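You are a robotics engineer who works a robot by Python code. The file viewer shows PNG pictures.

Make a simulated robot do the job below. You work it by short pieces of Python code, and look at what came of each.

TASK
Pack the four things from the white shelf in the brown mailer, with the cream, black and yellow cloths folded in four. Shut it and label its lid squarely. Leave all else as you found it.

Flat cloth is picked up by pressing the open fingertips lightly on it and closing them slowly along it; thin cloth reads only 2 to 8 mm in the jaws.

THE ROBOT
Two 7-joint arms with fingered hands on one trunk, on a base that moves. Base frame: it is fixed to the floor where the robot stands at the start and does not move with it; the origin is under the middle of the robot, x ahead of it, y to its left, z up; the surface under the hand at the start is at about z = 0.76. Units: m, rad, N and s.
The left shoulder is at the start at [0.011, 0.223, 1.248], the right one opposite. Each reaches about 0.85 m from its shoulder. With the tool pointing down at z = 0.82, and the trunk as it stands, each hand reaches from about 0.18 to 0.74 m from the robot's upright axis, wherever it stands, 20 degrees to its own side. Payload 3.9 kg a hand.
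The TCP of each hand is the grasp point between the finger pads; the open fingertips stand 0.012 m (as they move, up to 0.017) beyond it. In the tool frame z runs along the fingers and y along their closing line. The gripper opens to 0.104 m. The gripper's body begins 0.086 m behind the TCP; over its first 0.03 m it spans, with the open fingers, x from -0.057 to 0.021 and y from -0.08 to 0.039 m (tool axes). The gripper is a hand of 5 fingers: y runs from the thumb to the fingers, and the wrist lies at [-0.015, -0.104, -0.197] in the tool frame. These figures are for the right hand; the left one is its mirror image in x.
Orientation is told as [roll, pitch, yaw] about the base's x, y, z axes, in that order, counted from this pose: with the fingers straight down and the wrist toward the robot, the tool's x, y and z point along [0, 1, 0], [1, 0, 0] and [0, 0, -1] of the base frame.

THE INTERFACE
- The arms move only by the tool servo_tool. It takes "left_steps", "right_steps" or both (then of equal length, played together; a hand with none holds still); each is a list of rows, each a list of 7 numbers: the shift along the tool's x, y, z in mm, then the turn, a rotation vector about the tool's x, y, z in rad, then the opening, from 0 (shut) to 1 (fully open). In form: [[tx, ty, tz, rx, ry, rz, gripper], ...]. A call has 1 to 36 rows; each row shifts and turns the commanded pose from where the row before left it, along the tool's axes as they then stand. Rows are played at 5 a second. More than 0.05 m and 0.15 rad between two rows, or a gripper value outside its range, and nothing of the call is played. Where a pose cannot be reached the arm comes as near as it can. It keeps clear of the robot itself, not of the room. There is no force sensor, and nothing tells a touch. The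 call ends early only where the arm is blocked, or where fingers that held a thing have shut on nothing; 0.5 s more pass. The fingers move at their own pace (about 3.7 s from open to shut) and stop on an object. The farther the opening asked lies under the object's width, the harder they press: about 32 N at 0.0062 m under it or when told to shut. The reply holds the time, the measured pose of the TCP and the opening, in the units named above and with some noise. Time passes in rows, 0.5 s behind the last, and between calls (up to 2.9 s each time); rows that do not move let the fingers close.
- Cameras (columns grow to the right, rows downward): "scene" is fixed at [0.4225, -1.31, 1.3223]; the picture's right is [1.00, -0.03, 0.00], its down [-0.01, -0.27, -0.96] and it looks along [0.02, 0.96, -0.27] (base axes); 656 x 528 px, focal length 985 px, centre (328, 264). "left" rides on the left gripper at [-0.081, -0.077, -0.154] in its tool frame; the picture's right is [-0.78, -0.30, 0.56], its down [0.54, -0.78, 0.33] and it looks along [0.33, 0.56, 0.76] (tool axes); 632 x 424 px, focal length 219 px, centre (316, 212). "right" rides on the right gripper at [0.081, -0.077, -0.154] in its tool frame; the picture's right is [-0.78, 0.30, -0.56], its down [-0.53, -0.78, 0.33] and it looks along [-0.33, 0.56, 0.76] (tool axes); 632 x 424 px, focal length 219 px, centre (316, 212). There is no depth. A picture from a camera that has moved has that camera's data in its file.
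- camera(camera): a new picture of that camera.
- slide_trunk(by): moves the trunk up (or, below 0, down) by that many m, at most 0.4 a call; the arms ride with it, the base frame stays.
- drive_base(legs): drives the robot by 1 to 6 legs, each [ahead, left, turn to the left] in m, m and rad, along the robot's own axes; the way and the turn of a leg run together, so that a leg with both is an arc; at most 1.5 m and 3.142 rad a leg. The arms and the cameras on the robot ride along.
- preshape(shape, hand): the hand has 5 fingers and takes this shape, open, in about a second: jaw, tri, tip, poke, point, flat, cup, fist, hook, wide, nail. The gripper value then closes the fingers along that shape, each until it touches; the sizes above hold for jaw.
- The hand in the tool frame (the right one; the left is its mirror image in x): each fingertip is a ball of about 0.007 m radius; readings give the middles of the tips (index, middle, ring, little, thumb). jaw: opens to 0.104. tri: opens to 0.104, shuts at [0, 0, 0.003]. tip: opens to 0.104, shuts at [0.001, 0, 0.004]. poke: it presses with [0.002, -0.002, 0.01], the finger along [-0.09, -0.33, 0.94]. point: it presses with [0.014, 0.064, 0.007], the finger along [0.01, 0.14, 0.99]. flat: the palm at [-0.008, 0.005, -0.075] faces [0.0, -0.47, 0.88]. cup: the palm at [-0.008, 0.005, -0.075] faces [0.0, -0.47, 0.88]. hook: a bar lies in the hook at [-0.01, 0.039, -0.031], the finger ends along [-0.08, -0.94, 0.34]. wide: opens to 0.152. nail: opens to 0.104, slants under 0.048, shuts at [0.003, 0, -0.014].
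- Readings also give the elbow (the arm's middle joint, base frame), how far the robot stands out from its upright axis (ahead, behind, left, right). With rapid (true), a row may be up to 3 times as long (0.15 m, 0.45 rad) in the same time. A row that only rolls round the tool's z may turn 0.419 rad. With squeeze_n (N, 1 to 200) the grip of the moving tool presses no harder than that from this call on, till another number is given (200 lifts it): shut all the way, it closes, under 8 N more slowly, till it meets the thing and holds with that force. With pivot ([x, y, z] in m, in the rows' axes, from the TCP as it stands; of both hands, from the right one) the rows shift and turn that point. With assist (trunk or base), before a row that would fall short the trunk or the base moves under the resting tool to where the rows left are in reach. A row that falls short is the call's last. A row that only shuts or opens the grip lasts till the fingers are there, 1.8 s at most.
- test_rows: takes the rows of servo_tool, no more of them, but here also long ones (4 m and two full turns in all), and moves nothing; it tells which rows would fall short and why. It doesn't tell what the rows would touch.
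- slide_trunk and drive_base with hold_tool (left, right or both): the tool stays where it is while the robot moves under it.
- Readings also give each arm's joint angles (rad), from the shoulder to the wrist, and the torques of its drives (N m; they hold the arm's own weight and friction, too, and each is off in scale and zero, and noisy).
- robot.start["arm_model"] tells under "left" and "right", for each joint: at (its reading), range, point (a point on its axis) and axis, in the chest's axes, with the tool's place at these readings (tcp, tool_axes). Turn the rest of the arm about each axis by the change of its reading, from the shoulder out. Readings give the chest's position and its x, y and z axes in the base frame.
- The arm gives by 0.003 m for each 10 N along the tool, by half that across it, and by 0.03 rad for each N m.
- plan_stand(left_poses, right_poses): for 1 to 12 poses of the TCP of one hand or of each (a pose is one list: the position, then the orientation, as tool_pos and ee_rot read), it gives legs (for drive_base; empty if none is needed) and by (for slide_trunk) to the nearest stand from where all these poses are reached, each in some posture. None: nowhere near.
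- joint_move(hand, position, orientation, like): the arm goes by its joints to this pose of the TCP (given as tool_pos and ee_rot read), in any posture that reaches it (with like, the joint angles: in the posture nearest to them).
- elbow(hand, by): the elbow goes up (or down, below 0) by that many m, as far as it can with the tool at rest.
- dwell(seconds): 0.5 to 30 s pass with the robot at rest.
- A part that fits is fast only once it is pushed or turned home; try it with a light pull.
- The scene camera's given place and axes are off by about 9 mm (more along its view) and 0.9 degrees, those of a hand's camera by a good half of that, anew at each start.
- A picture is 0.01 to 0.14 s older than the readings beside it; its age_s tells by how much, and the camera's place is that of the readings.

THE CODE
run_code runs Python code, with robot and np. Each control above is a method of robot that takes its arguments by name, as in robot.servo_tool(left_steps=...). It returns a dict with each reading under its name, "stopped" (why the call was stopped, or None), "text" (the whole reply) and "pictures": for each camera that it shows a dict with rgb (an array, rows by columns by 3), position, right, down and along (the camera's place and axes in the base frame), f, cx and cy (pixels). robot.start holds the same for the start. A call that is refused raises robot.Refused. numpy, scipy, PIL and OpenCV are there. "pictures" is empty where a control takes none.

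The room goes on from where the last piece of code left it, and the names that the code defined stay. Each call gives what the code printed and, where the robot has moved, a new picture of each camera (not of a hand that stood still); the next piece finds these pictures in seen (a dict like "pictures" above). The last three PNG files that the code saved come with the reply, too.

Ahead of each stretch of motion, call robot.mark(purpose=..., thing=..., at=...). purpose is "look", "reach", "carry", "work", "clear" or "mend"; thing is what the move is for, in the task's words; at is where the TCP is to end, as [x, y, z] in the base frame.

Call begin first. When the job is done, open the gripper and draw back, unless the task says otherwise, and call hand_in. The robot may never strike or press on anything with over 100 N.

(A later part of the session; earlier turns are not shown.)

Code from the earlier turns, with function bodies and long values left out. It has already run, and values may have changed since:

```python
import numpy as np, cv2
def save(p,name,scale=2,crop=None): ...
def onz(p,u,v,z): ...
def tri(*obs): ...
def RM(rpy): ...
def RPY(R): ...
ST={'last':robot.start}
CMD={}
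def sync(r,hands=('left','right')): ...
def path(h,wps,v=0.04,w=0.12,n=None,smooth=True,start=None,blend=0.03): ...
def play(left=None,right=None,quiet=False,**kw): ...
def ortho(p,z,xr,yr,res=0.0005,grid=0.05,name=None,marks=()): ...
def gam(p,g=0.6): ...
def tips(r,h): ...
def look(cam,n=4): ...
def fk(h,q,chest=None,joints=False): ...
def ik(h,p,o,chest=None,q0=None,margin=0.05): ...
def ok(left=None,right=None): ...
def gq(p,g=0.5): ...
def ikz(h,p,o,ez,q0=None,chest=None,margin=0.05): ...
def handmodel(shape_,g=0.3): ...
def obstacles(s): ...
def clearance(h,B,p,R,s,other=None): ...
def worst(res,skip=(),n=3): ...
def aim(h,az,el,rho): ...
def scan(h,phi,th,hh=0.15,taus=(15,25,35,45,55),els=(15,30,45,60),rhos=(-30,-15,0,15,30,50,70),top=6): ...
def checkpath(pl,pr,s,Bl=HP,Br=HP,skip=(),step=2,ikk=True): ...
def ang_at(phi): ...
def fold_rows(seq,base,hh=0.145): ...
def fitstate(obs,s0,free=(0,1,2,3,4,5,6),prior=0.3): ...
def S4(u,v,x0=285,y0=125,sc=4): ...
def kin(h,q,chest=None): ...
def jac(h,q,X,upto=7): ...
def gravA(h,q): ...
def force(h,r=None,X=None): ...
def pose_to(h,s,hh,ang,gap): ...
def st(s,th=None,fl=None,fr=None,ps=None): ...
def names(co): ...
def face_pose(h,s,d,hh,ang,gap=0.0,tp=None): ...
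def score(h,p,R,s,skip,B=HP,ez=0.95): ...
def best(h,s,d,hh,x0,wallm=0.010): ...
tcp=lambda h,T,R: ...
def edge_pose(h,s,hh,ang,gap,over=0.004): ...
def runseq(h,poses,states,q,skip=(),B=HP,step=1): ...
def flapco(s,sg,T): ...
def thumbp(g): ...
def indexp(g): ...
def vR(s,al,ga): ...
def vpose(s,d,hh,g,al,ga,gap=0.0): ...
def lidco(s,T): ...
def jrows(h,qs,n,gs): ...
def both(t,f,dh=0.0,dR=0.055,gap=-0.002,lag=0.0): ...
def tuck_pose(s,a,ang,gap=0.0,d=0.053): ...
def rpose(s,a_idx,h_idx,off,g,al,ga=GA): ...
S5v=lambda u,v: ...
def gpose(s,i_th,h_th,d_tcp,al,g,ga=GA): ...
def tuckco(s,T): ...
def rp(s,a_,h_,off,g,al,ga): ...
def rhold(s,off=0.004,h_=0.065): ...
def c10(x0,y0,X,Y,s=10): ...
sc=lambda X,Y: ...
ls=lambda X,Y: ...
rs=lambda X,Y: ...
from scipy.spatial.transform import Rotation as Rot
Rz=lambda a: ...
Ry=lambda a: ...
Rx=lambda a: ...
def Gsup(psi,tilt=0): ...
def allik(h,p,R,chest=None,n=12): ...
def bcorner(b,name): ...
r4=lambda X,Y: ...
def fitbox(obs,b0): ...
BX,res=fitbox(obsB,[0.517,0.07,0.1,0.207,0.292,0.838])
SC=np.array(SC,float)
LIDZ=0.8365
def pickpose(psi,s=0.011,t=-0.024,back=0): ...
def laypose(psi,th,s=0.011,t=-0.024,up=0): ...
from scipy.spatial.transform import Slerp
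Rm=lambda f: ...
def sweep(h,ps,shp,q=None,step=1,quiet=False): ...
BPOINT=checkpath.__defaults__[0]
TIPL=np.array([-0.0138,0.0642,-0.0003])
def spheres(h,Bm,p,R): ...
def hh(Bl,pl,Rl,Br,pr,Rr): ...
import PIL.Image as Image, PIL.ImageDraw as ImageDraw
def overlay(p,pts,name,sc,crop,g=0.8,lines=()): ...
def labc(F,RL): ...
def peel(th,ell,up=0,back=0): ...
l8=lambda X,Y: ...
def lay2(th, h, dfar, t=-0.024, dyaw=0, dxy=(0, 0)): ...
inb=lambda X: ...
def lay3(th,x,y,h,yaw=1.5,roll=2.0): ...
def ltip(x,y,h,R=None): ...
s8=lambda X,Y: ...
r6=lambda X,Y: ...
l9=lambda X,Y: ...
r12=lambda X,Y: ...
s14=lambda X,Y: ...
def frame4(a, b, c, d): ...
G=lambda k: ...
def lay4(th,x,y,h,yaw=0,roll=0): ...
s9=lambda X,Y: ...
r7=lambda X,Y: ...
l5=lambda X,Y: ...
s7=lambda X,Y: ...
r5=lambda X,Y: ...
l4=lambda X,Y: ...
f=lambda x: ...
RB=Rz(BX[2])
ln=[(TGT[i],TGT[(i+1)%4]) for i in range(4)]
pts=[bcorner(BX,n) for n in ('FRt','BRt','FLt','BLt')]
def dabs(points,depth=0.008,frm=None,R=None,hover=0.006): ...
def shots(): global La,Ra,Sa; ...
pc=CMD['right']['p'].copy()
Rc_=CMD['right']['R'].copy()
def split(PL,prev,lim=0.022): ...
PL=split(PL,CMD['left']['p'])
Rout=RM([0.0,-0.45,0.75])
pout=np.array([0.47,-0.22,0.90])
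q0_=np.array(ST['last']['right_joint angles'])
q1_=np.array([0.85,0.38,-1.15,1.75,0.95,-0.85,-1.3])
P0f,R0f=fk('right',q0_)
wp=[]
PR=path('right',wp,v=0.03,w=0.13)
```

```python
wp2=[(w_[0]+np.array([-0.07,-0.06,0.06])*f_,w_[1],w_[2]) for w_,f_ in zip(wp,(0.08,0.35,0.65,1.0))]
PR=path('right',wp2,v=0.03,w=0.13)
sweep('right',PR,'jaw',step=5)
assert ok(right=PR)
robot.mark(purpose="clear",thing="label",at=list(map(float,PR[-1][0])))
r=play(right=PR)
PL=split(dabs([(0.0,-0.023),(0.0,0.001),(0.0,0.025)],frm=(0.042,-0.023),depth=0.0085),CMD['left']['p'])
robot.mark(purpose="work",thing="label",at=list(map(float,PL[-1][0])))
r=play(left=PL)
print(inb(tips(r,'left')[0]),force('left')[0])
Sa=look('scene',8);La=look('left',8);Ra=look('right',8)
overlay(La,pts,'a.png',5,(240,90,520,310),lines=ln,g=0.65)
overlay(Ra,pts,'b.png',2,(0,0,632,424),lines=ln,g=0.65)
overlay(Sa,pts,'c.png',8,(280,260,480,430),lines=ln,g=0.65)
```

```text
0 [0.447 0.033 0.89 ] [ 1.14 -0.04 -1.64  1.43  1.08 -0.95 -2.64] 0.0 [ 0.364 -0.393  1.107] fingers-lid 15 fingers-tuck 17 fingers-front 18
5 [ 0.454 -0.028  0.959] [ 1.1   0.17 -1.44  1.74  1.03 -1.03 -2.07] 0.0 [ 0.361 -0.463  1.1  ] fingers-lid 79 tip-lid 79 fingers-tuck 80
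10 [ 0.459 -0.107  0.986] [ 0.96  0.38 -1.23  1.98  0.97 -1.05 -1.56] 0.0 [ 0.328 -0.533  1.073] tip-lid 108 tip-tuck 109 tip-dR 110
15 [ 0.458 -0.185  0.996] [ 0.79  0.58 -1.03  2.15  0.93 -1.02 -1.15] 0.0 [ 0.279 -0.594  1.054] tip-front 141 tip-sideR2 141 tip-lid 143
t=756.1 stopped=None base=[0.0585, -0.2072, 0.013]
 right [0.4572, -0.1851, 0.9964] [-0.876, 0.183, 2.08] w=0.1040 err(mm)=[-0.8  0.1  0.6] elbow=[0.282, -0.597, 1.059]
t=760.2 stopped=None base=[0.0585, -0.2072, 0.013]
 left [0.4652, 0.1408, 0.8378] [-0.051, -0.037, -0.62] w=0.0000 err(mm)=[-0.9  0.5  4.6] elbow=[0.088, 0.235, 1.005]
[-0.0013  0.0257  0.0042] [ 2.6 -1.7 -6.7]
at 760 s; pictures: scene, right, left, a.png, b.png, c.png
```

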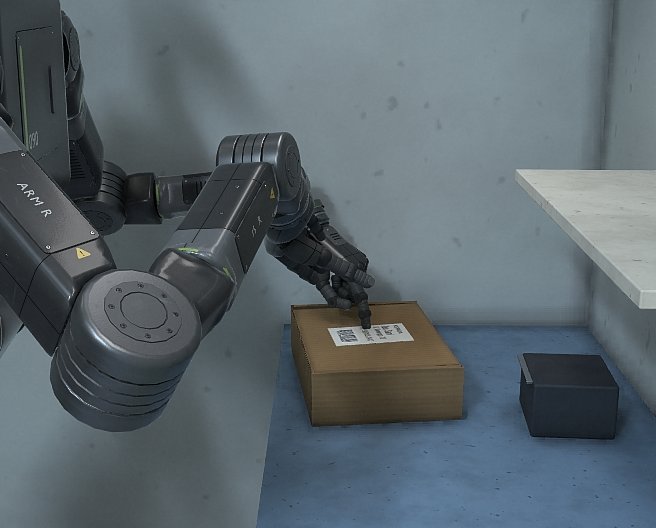

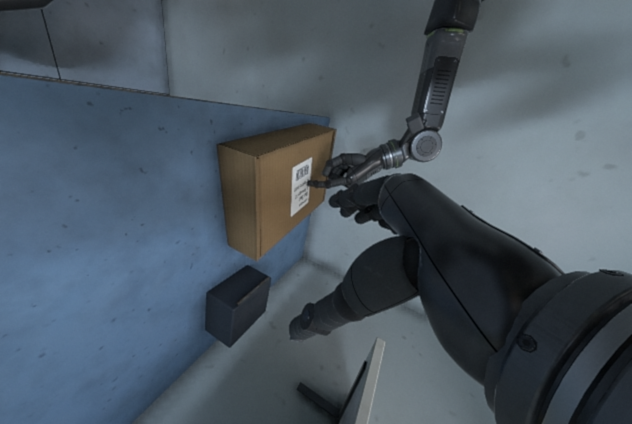

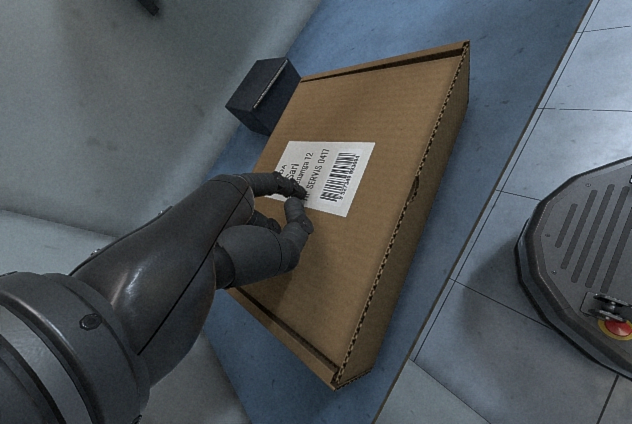

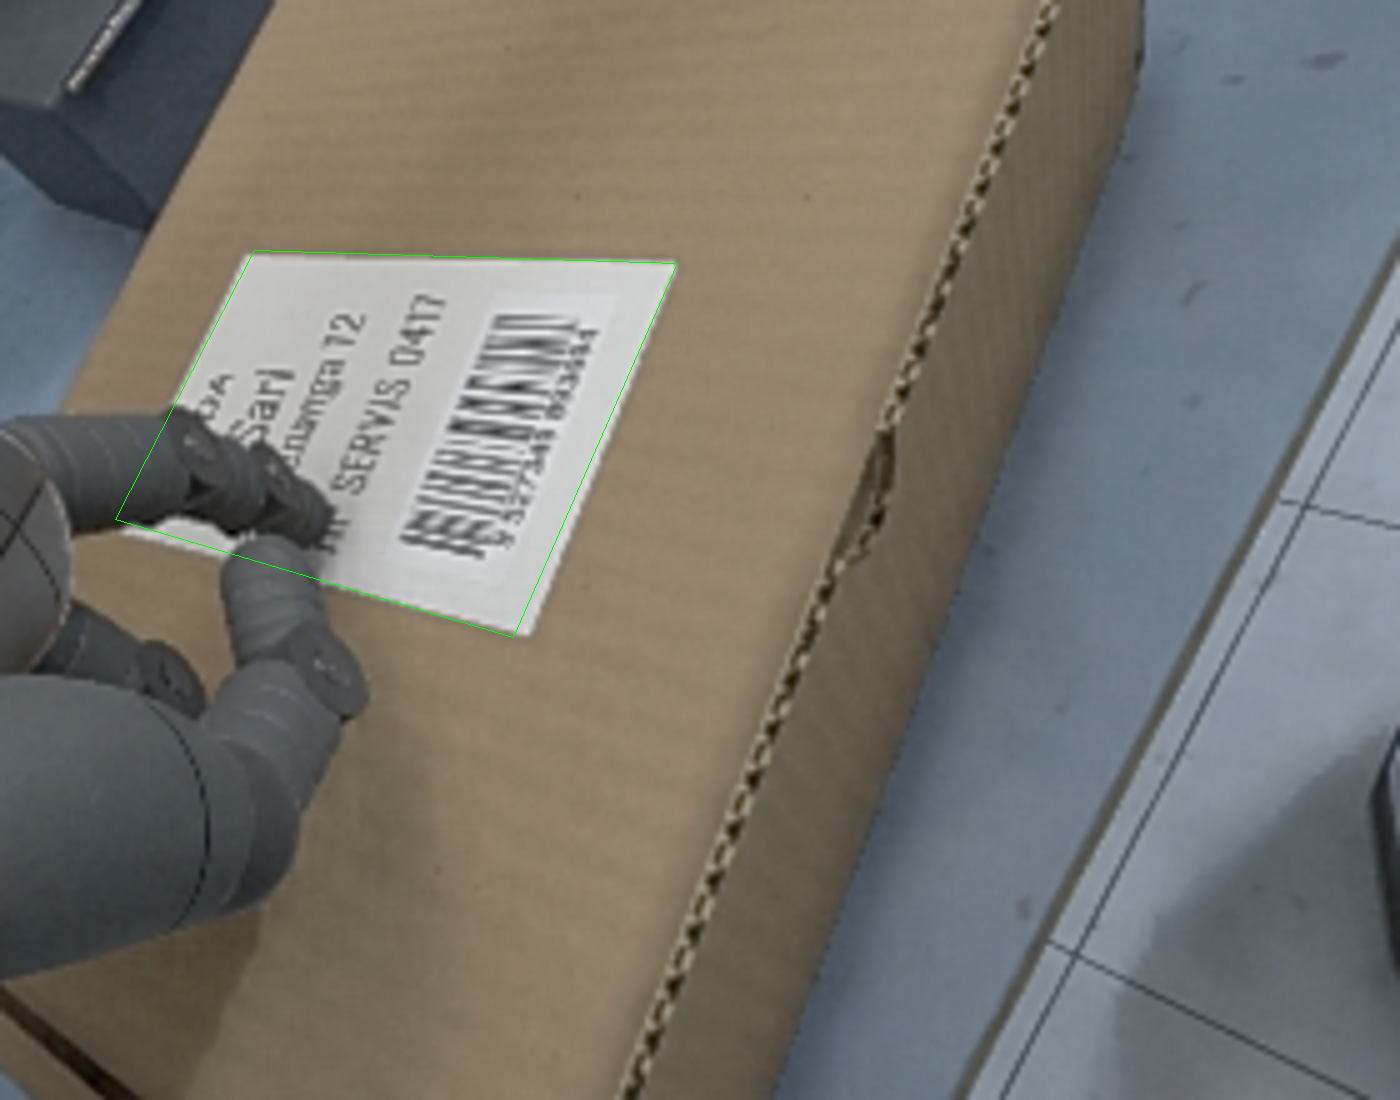

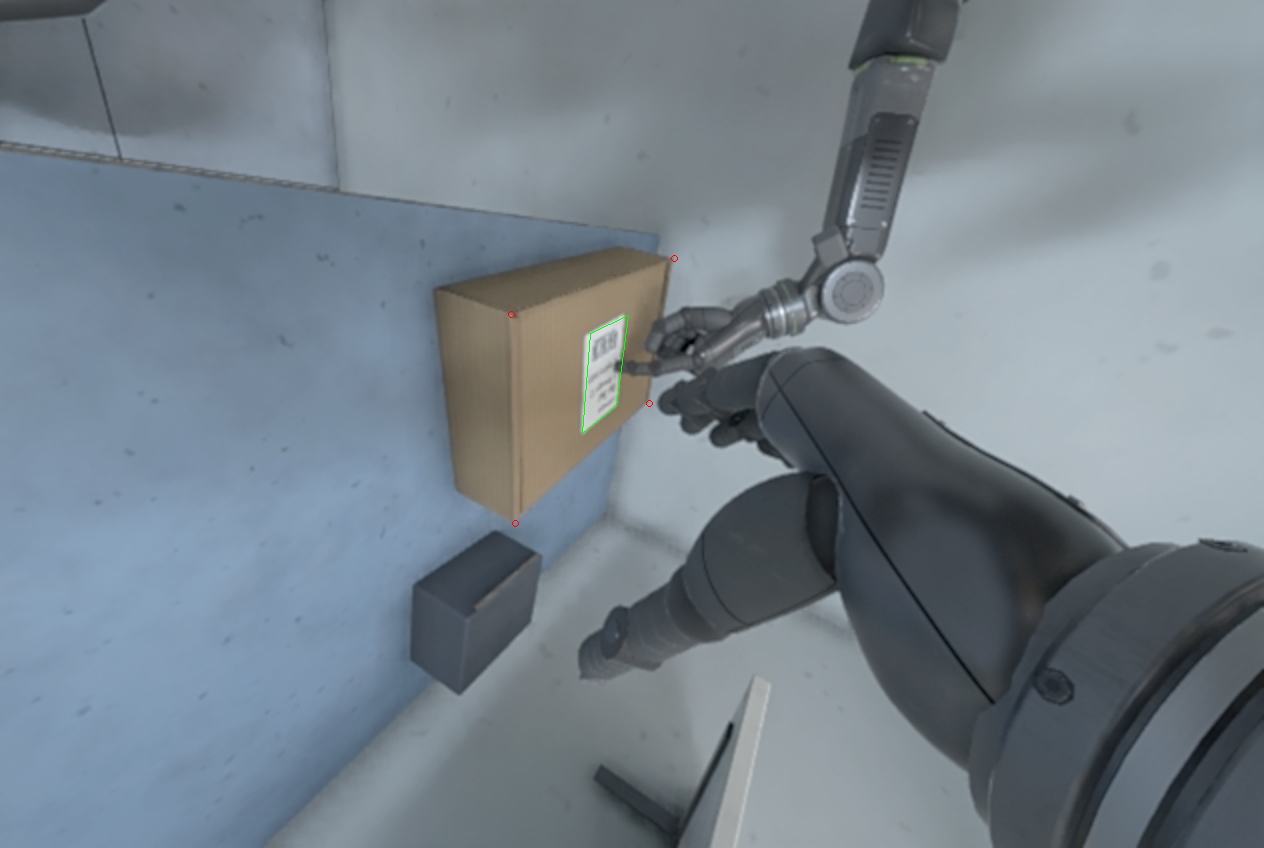

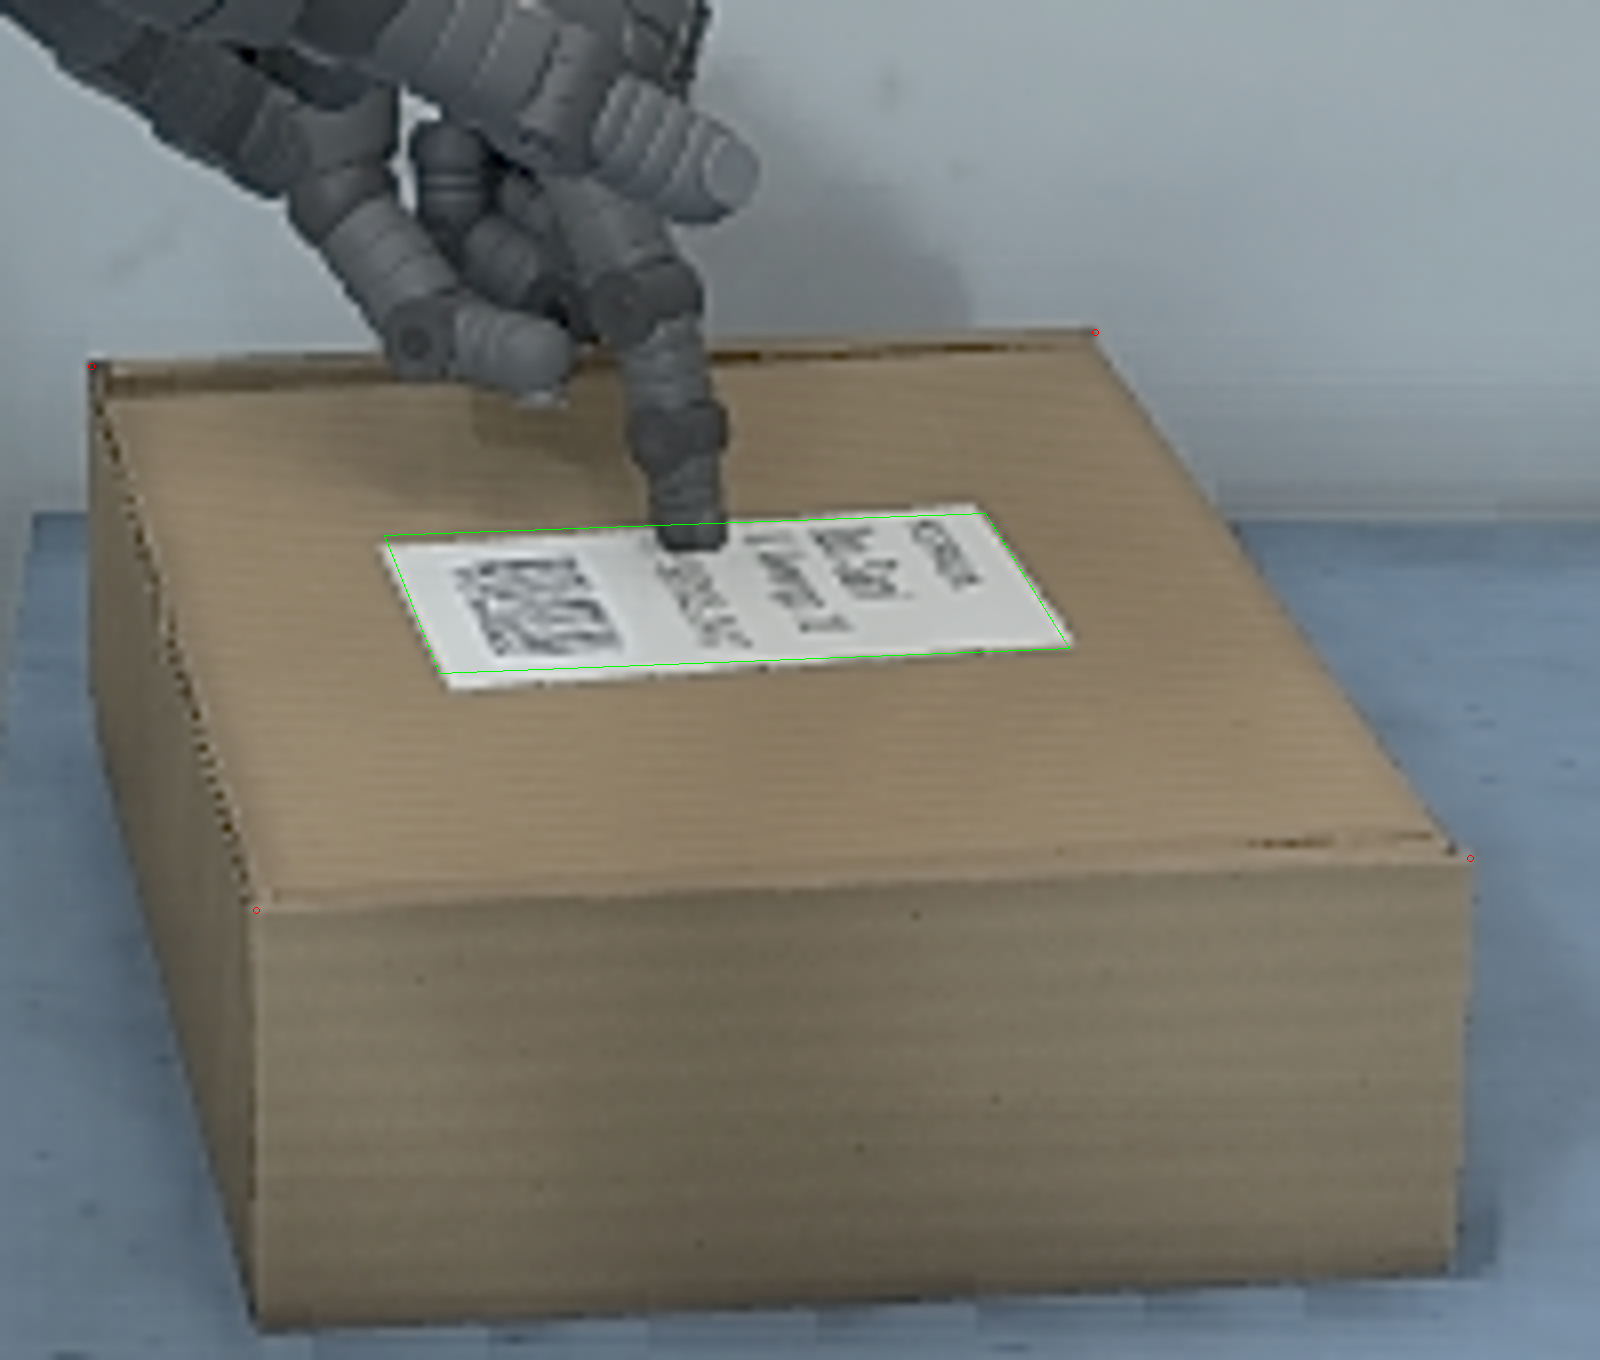

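```python
PL=split(dabs([(-0.040,0.025),(-0.040,0.001),(-0.040,-0.023)],frm=(0.0,0.025),depth=0.0105),CMD['left']['p'])
robot.mark(purpose="work",thing="label",at=list(map(float,PL[-1][0])))
r=play(left=PL)
print(inb(tips(r,'left')[0]),force('left')[0])
PL=path('left',[ltip(-0.040,-0.023,0.02),ltip(-0.02,-0.005,0.075)],n=7)
sweep('left',PL,'point',step=3)
robot.mark(purpose="clear",thing="label",at=list(map(float,PL[-1][0])))
r=play(left=PL)
print(force('left')[0])
Sa=look('scene',12);La=look('left',12);Ra=look('right',12)
save(gam(La,0.7),'a.png',3,crop=(200,40,632,424))
save(gam(Ra,0.7),'b.png',8,crop=(200,110,360,280))
save(gam(Sa,0.7),'c.png',8,crop=(280,270,480,435))
```

```text
t=764.3 stopped=None base=[0.0585, -0.2071, 0.013]
 left [0.4305, 0.0886, 0.8365] [-0.051, -0.04, -0.618] w=0.0000 err(mm)=[-0.9  0.3  5.3] elbow=[0.058, 0.225, 0.995]
[-0.0423 -0.0224  0.0043] [ 3.5 -3.  -9. ]
0 [0.431 0.088 0.839] [-0.08  0.7  -0.01  1.92  1.01 -1.15 -0.42] 0.0 [0.062 0.226 0.995] tip-lid -6 index-lid 15 thumb-lid 20
3 [0.439 0.096 0.883] [-0.03  0.75  0.03  1.97  1.07 -1.24 -0.36] 0.0 [0.076 0.24  1.008] tip-lid 38 index-lid 60 thumb-lid 64
6 [0.449 0.108 0.917] [ 0.04  0.8   0.05  1.97  1.13 -1.31 -0.33] 0.0 [0.093 0.251 1.02 ] tip-lid 72 index-lid 94 wrist-wall 96
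t=766.1 stopped=None base=[0.0585, -0.2072, 0.013]
 left [0.4482, 0.1092, 0.9188] [-0.051, -0.026, -0.62] w=0.0000 err(mm)=[-1.2  0.9  2.1] elbow=[0.091, 0.254, 1.023]
[ 1.6 -1.  -1.6]
at 766 s; pictures: scene, left, a.png, b.png, c.png
```

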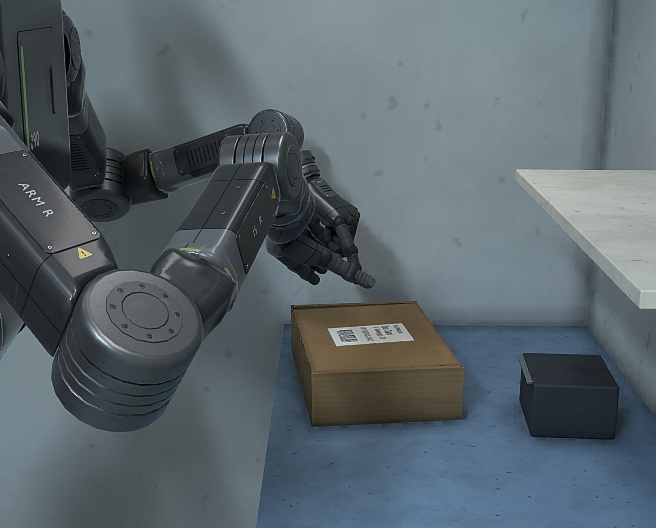

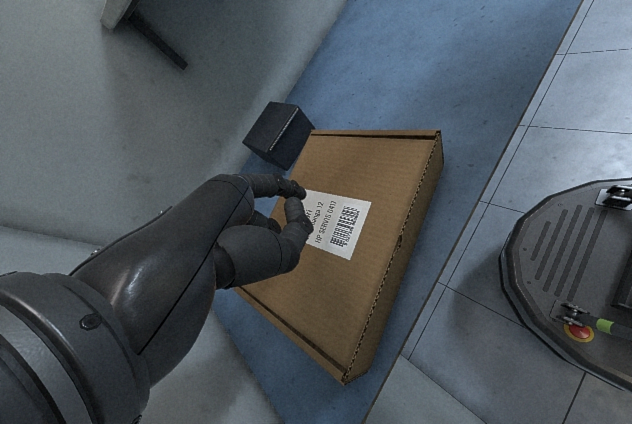

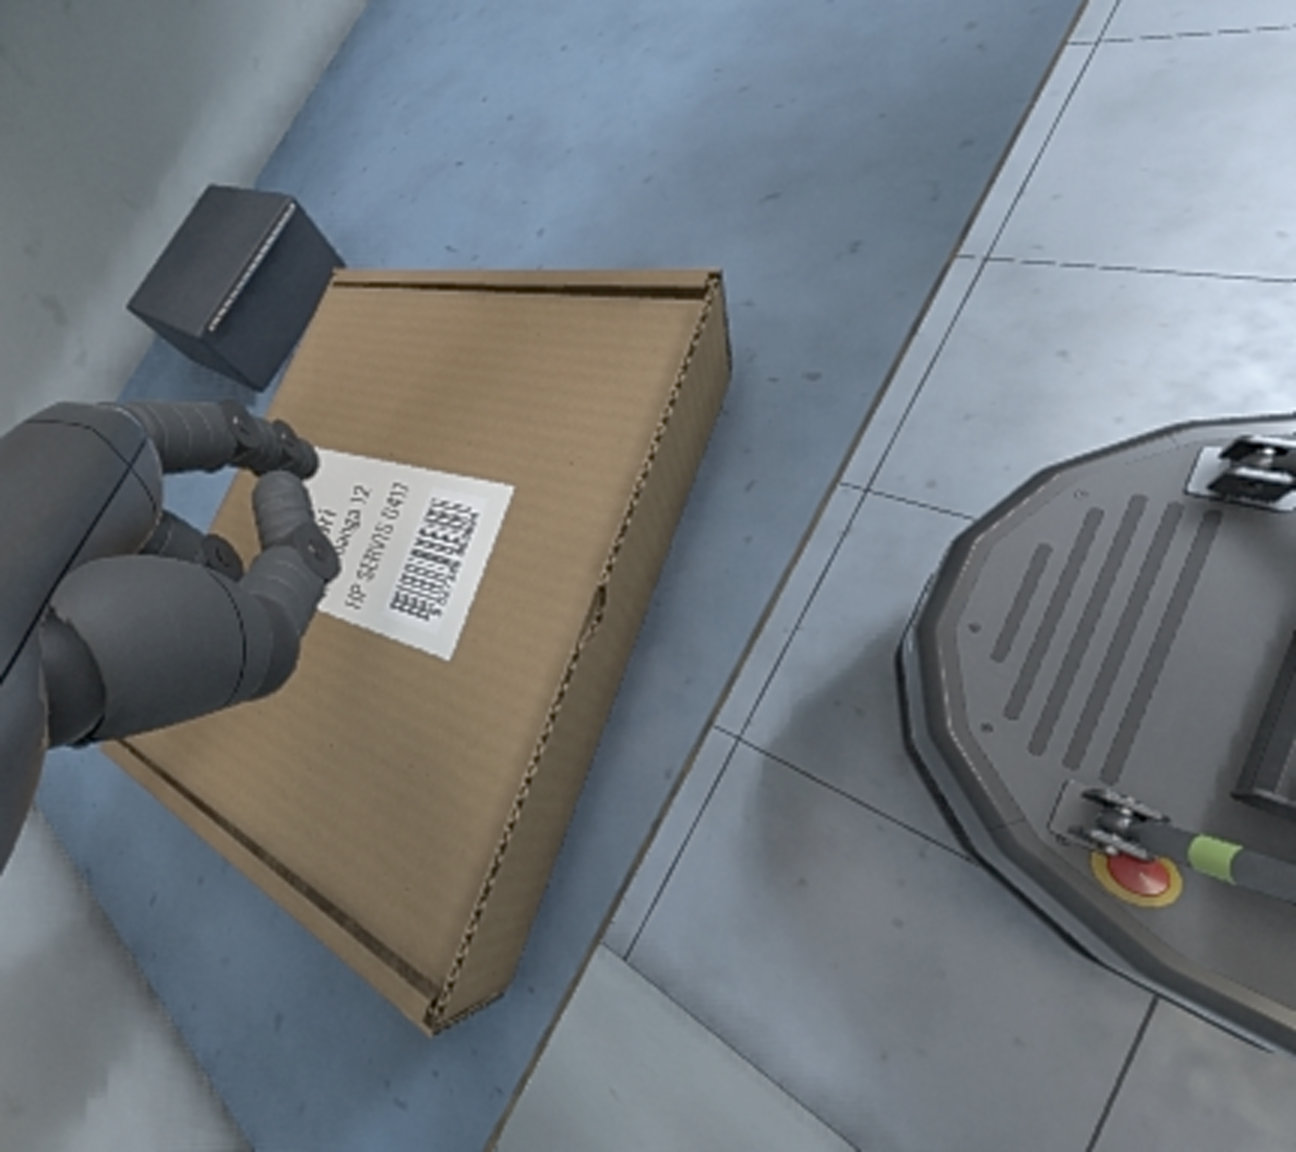

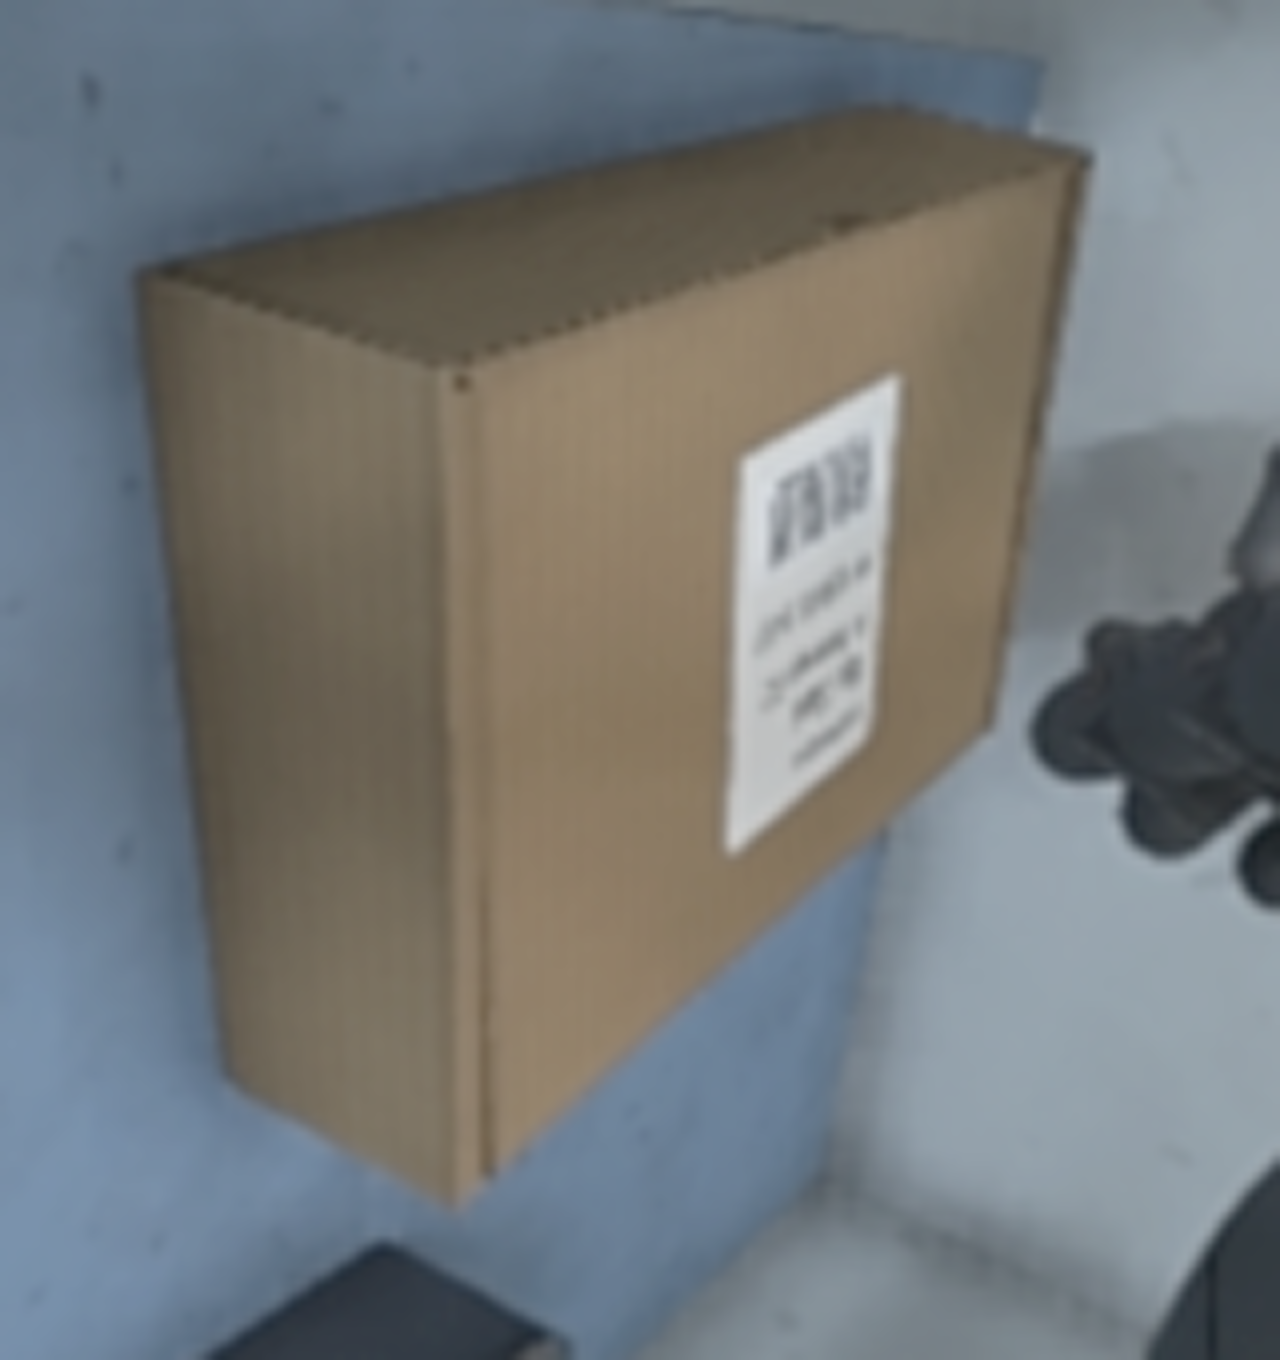

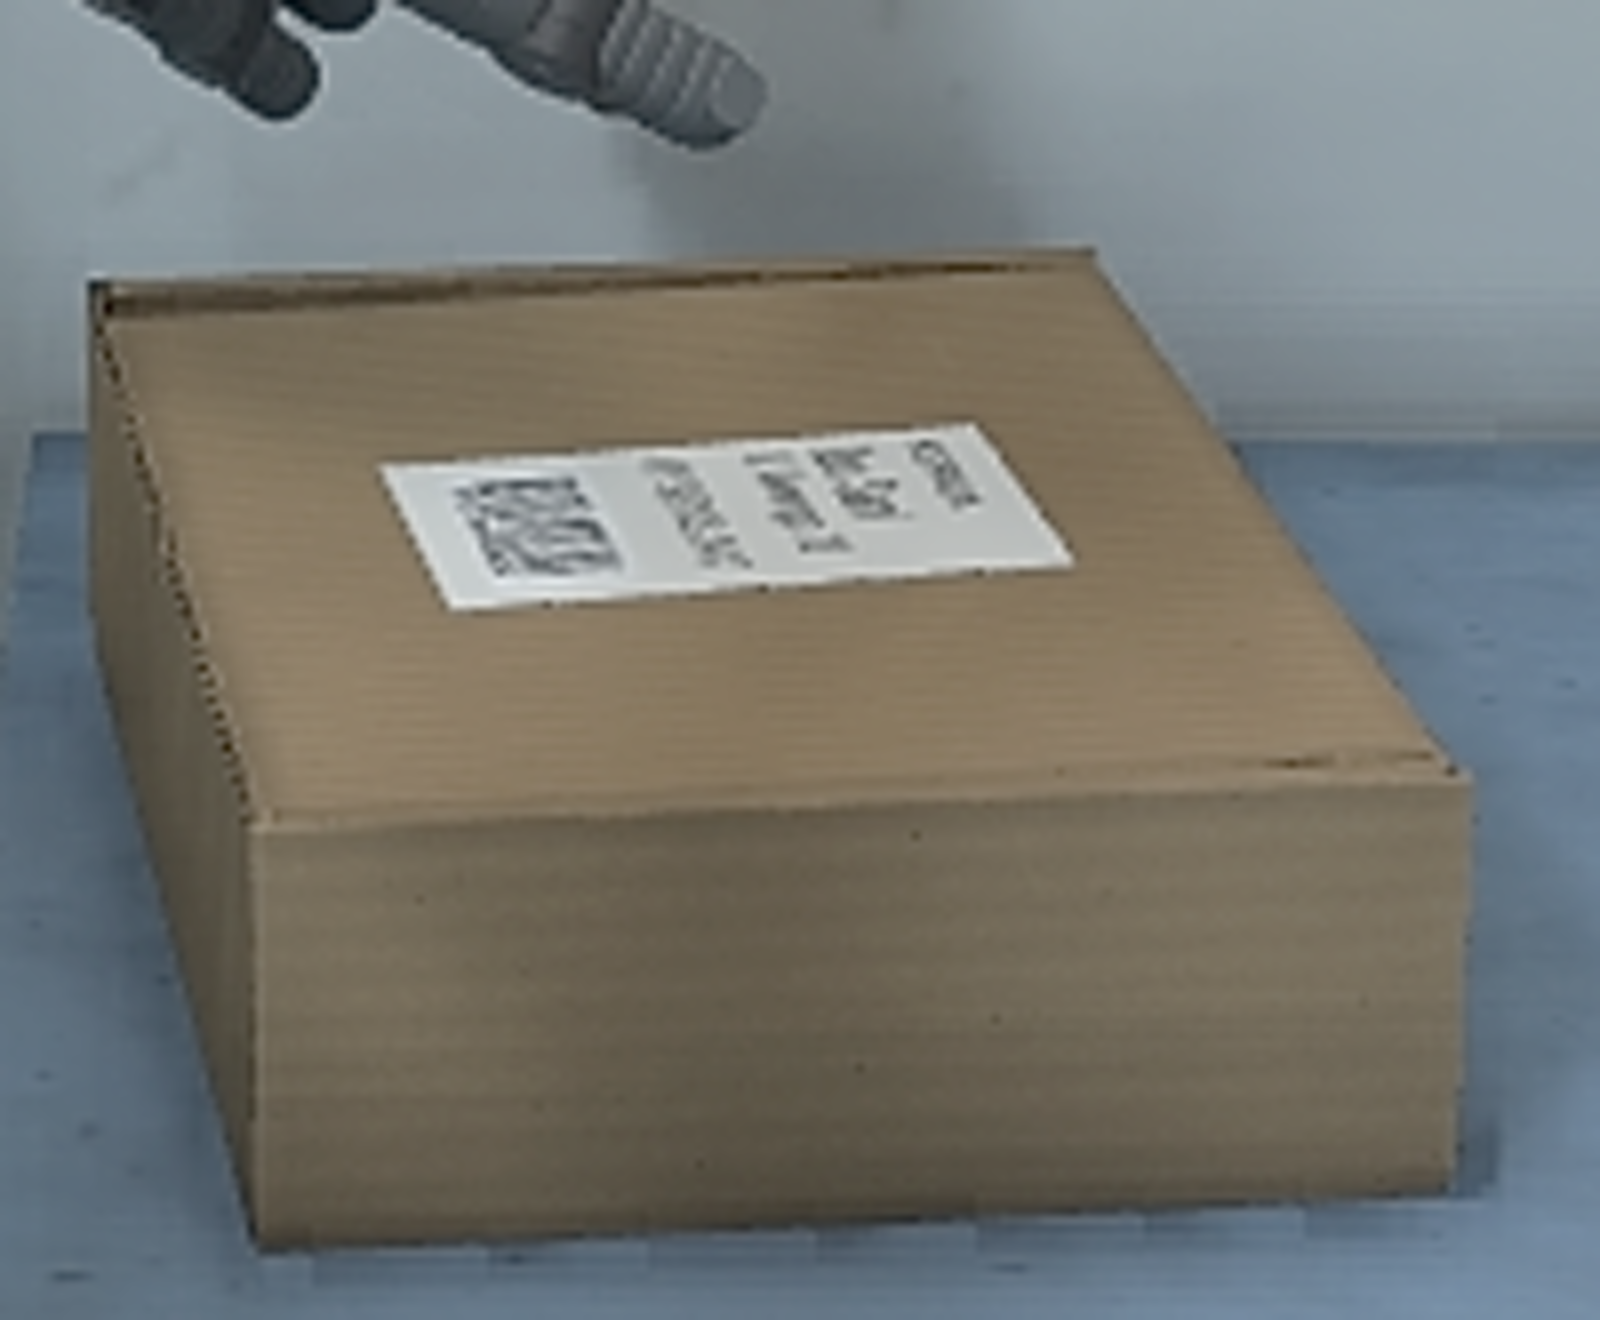

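```python
Sg,Lg,Rg_=Sa,La,Ra
s8=lambda X,Y:(Sg,280+X/8,270+Y/8); r8=lambda X,Y:(Rg_,200+X/8,110+Y/8); l3=lambda X,Y:(Lg,200+X/3,40+Y/3)
Q={'frR':tri(s8(452,612),r8(740,457),l3(515,485)),'frL':tri(s8(376,466),r8(903,370),l3(450,661)),'farR':tri(s8(1078,566),r8(725,860)),'farL':tri(s8(975,422),r8(868,745))}
for k,v in Q.items(): print(k,inb(v[0]),np.round(v[1],1).tolist())
# in the left picture alone: label edges against the mailer's edges, both taken on the lid's plane
o=lambda X,Y,z:onz(*l3(X,Y),z)
ang=lambda a,b:np.degrees(np.arctan2(*(b-a)[[1,0]]))
print('front edges',ang(o(515,485,0.834),o(450,661,0.834)),ang(o(722,271,LIDZ),o(435,1037,LIDZ)))
print('right edges',ang(o(515,485,0.834),o(315,447,0.8365)),ang(o(722,271,LIDZ),o(335,268,LIDZ)))
ql=np.array(r['left_joint angles']); qr=np.array(r['right_joint angles'])
Re_=RM([0.0,-0.3,-0.2]); pe=np.array([0.43,0.07,0.99])
qe,ep,er,el=ikz('left',pe,Re_,0.99,q0=ql); print(qe,ep,el)
for f in np.linspace(0,1,6):
    q=ql+(qe-ql)*f; P,R=fk('left',q)
    print(round(f,2),np.round(P+R@TIPL,3),np.round(ik('left',P,R,q0=q)[3],3),worst(clearance('left',BPOINT,P,R,SC)),hh(handmodel('jaw',1.0),P,R,handmodel('jaw',1.0),CMD['right']['p'],CMD['right']['R']))
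```

```text
frR [-0.0555 -0.041  -0.0034] [[0.0, 0.6], [0.5, 0.4], [0.5, 0.1]]
frL [-0.0592  0.0365 -0.0022] [[0.1, 0.4], [0.4, 0.2], [0.4, 0.1]]
farR [ 0.058  -0.0416  0.0011] [[-0.2, 0.5], [0.3, 0.2]]
farL [0.0537 0.0308 0.0041] [[-0.1, 0.4], [0.3, 0.1]]
front edges 98.54143328300425 96.38677288719033
right edges 8.296611890900792 5.416223216002009
[-0.1675  0.6572  0.1777  2.443   0.6214 -1.2412  0.2314] 0.0 [0.0403 0.2185 0.99  ]
0.0 [0.493 0.06  0.923] [0.091 0.254 1.023] tip-lid 75 wrist-wall 95 index-lid 97 (182, 'fingers', 'tip')
0.2 [0.493 0.054 0.932] [0.082 0.248 1.015] tip-lid 85 index-lid 106 thumb-lid 109 (172, 'fingers', 'tip')
0.4 [0.494 0.049 0.945] [0.072 0.241 1.008] tip-lid 98 index-lid 120 thumb-lid 121 (163, 'fingers', 'tip')
0.6 [0.493 0.045 0.963] [0.062 0.233 1.001] tip-lid 115 thumb-lid 137 index-lid 137 (157, 'fingers', 'tip')
0.8 [0.491 0.044 0.984] [0.051 0.226 0.995] tip-lid 137 thumb-lid 155 tip-tuck 156 (154, 'fingers', 'tip')
1.0 [0.487 0.044 1.009] [0.04  0.218 0.99 ] tip-lid 162 wrist-wall 174 thumb-lid 177 (155, 'fingers', 'tip')
at 766 s; pictures: none, as the robot has not moved
```

```python
robot.mark(purpose="clear",thing="mailer",at=list(map(float,pe)))
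r=robot.joint_move(hand='left',position=list(map(float,pe)),orientation=list(map(float,RPY(Re_))),like=list(map(float,qe)))
ST['last']=r; sync(r,('left',)); print(r['stopped'],r['left_tool_pos'],r['left_elbow'])
r=robot.preshape(shape='jaw',hand='left'); ST['last']=r
print(r['stopped'],r['left_gripper_width'],r['right_gripper_width'])
Sz=look('scene',12);Lz=look('left',12);Rz_=look('right',12)
save(gam(Lz,0.7),'a.png',3,crop=(200,40,632,424))
im0=Image.fromarray(robot.start['pictures']['scene']['rgb'].astype(np.uint8)); im1=Image.fromarray(np.clip(Sz['rgb'],0,255).astype(np.uint8))
W=Image.new('RGB',(1312,528)); W.paste(im0,(0,0)); W.paste(im1,(656,0)); W.save('b.png')
ortho(gq(Lz,0.7),0.8345,(0.38,0.66),(-0.11,0.25),res=0.0003,grid=0.5,name='c.png')
```

```text
None [0.4297, 0.0699, 0.9897] [0.04, 0.233, 1.003]
None 0.097 0.104
at 786 s; pictures: scene, left, a.png, b.png, c.png
```

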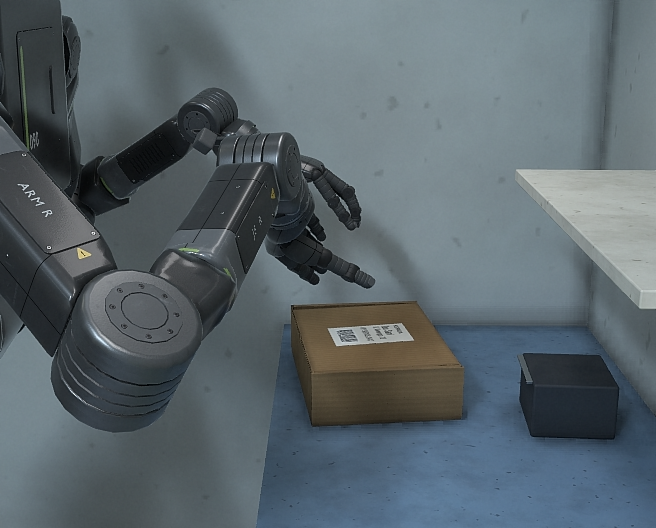

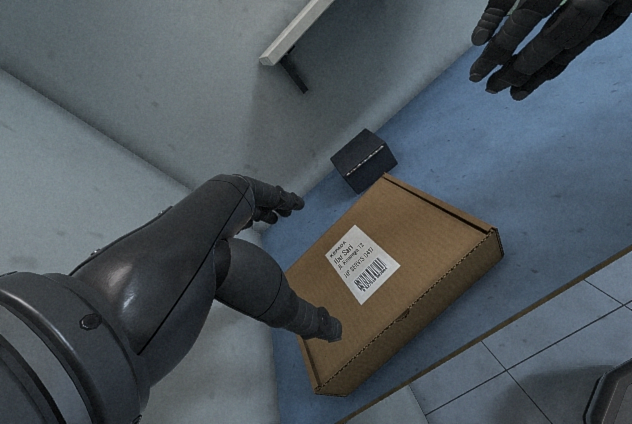

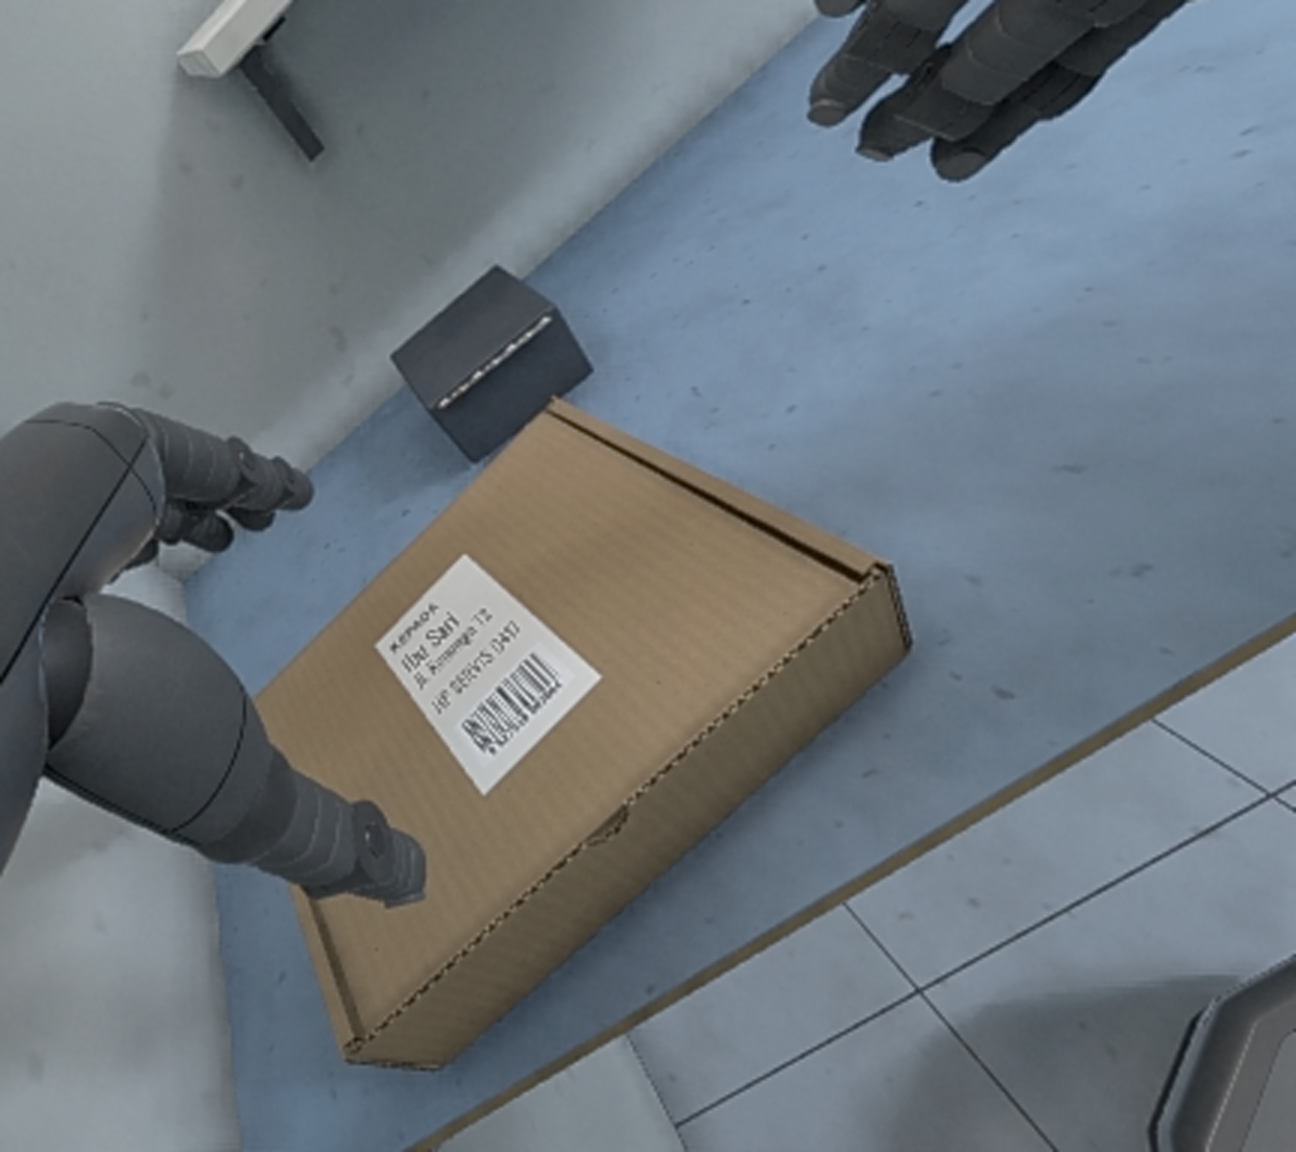

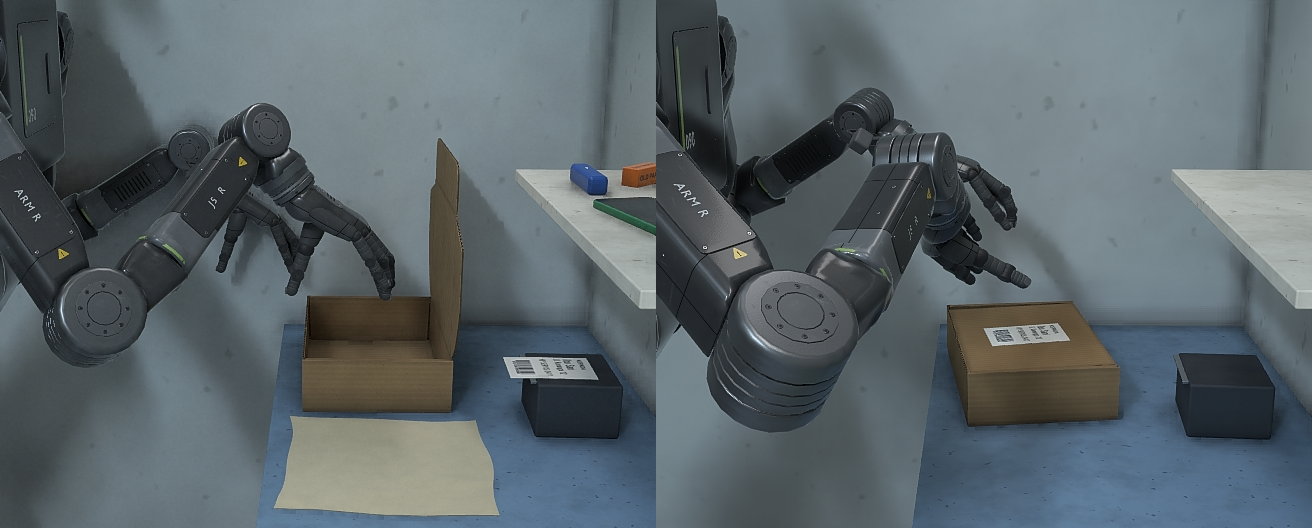

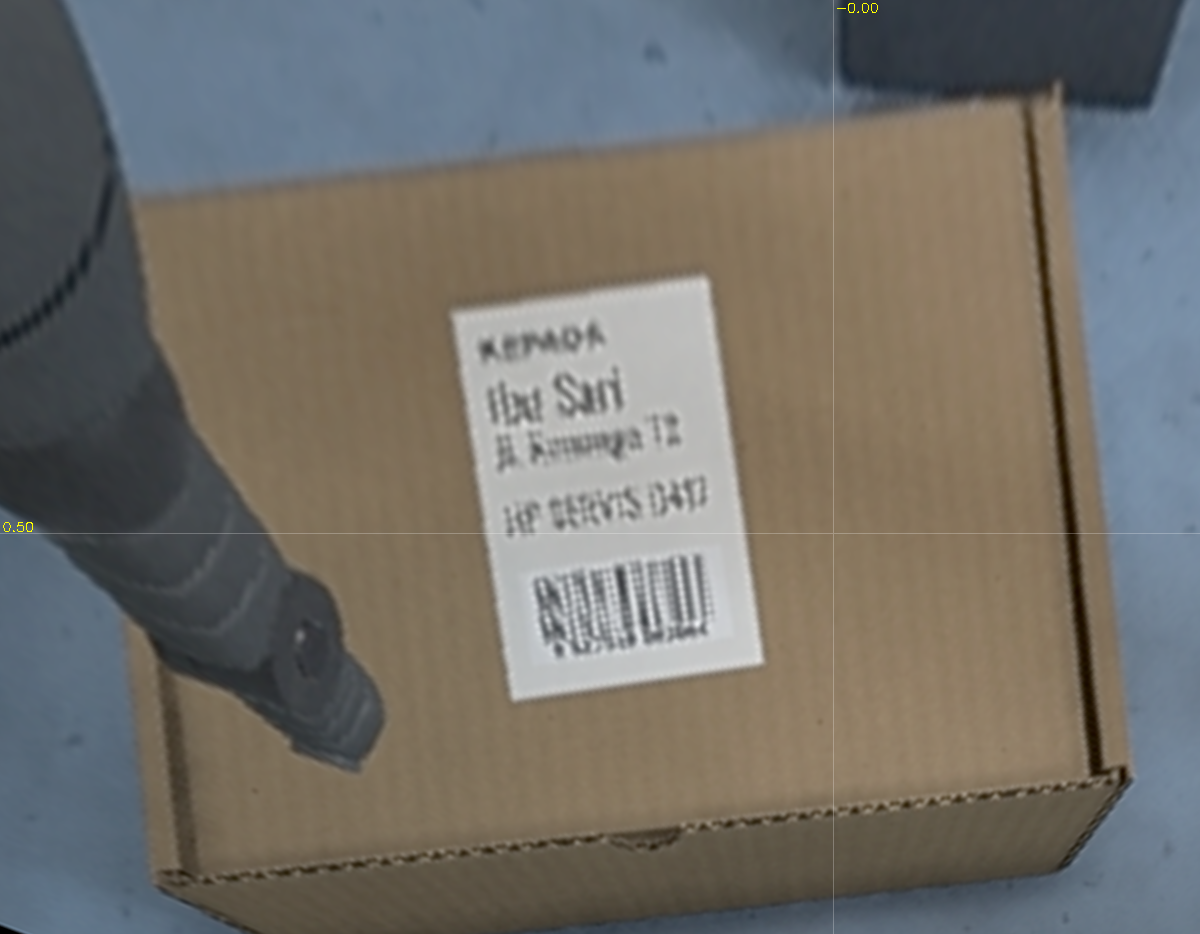

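```python
print(ST['last']['text'])
print(force('left')[0],force('right')[0])
print(np.abs(Sz['rgb'][295:430,285:470].astype(float)-Sg['rgb'][295:430,285:470].astype(float)).mean())
```

```text
time: 769.0
left_tool_pos: [0.4297, 0.0698, 0.9896]
left_ee_rot: [0.0, -0.298, -0.202]
left_gripper_width: 0.097
left_shape: jaw
left_fingertips: [[-0.0061, 0.0554, 0.0031], [0.0109, 0.0551, 0.0041], [0.0273, 0.0553, 0.0021], [0.044, 0.0461, -0.0137], [-0.0014, -0.0555, 0.0038]]
left_joint angles: [-0.176, 0.717, 0.155, 2.442, 0.623, -1.208, 0.286]
left_joint torques: [3.84, 7.13, 3.92, 3.39, -0.22, 1.09, 0.1]
left_elbow: [0.04, 0.233, 1.002]
right_tool_pos: [0.4576, -0.1848, 0.9967]
right_ee_rot: [-0.876, 0.183, 2.08]
right_gripper_width: 0.104
right_shape: jaw
right_fingertips: [[0.006, 0.0593, 0.0028], [-0.0122, 0.0591, 0.0038], [-0.028, 0.0599, -0.0005], [-0.0432, 0.0565, -0.0187], [0.0005, -0.0594, 0.0022]]
right_joint angles: [0.813, 0.59, -1.054, 2.152, 0.941, -1.007, -1.134]
right_joint torques: [12.62, 0.99, 6.57, 3.79, -0.04, 0.86, -0.11]
right_elbow: [0.282, -0.597, 1.0591]
trunk travel left (down, up): [-0.361, 0.031]
robot x, y, heading: [0.0585, -0.2072, 0.013]
stands out: [0.44, 0.33, 0.52, 0.46]
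chest position: [0.0277, -0.2072, 1.2464]
chest axes: [[1.0, 0.0076, -0.0043], [-0.0076, 1.0, -0.0008], [0.0043, 0.0008, 1.0]]
[ 4.2 -1.1 -1.5] [-0.2 -2.3  2.9]
1.7412078745412078
at 786 s; pictures: none, as the robot has not moved
```

Request:
hand_in()

```text
Handed in.
```

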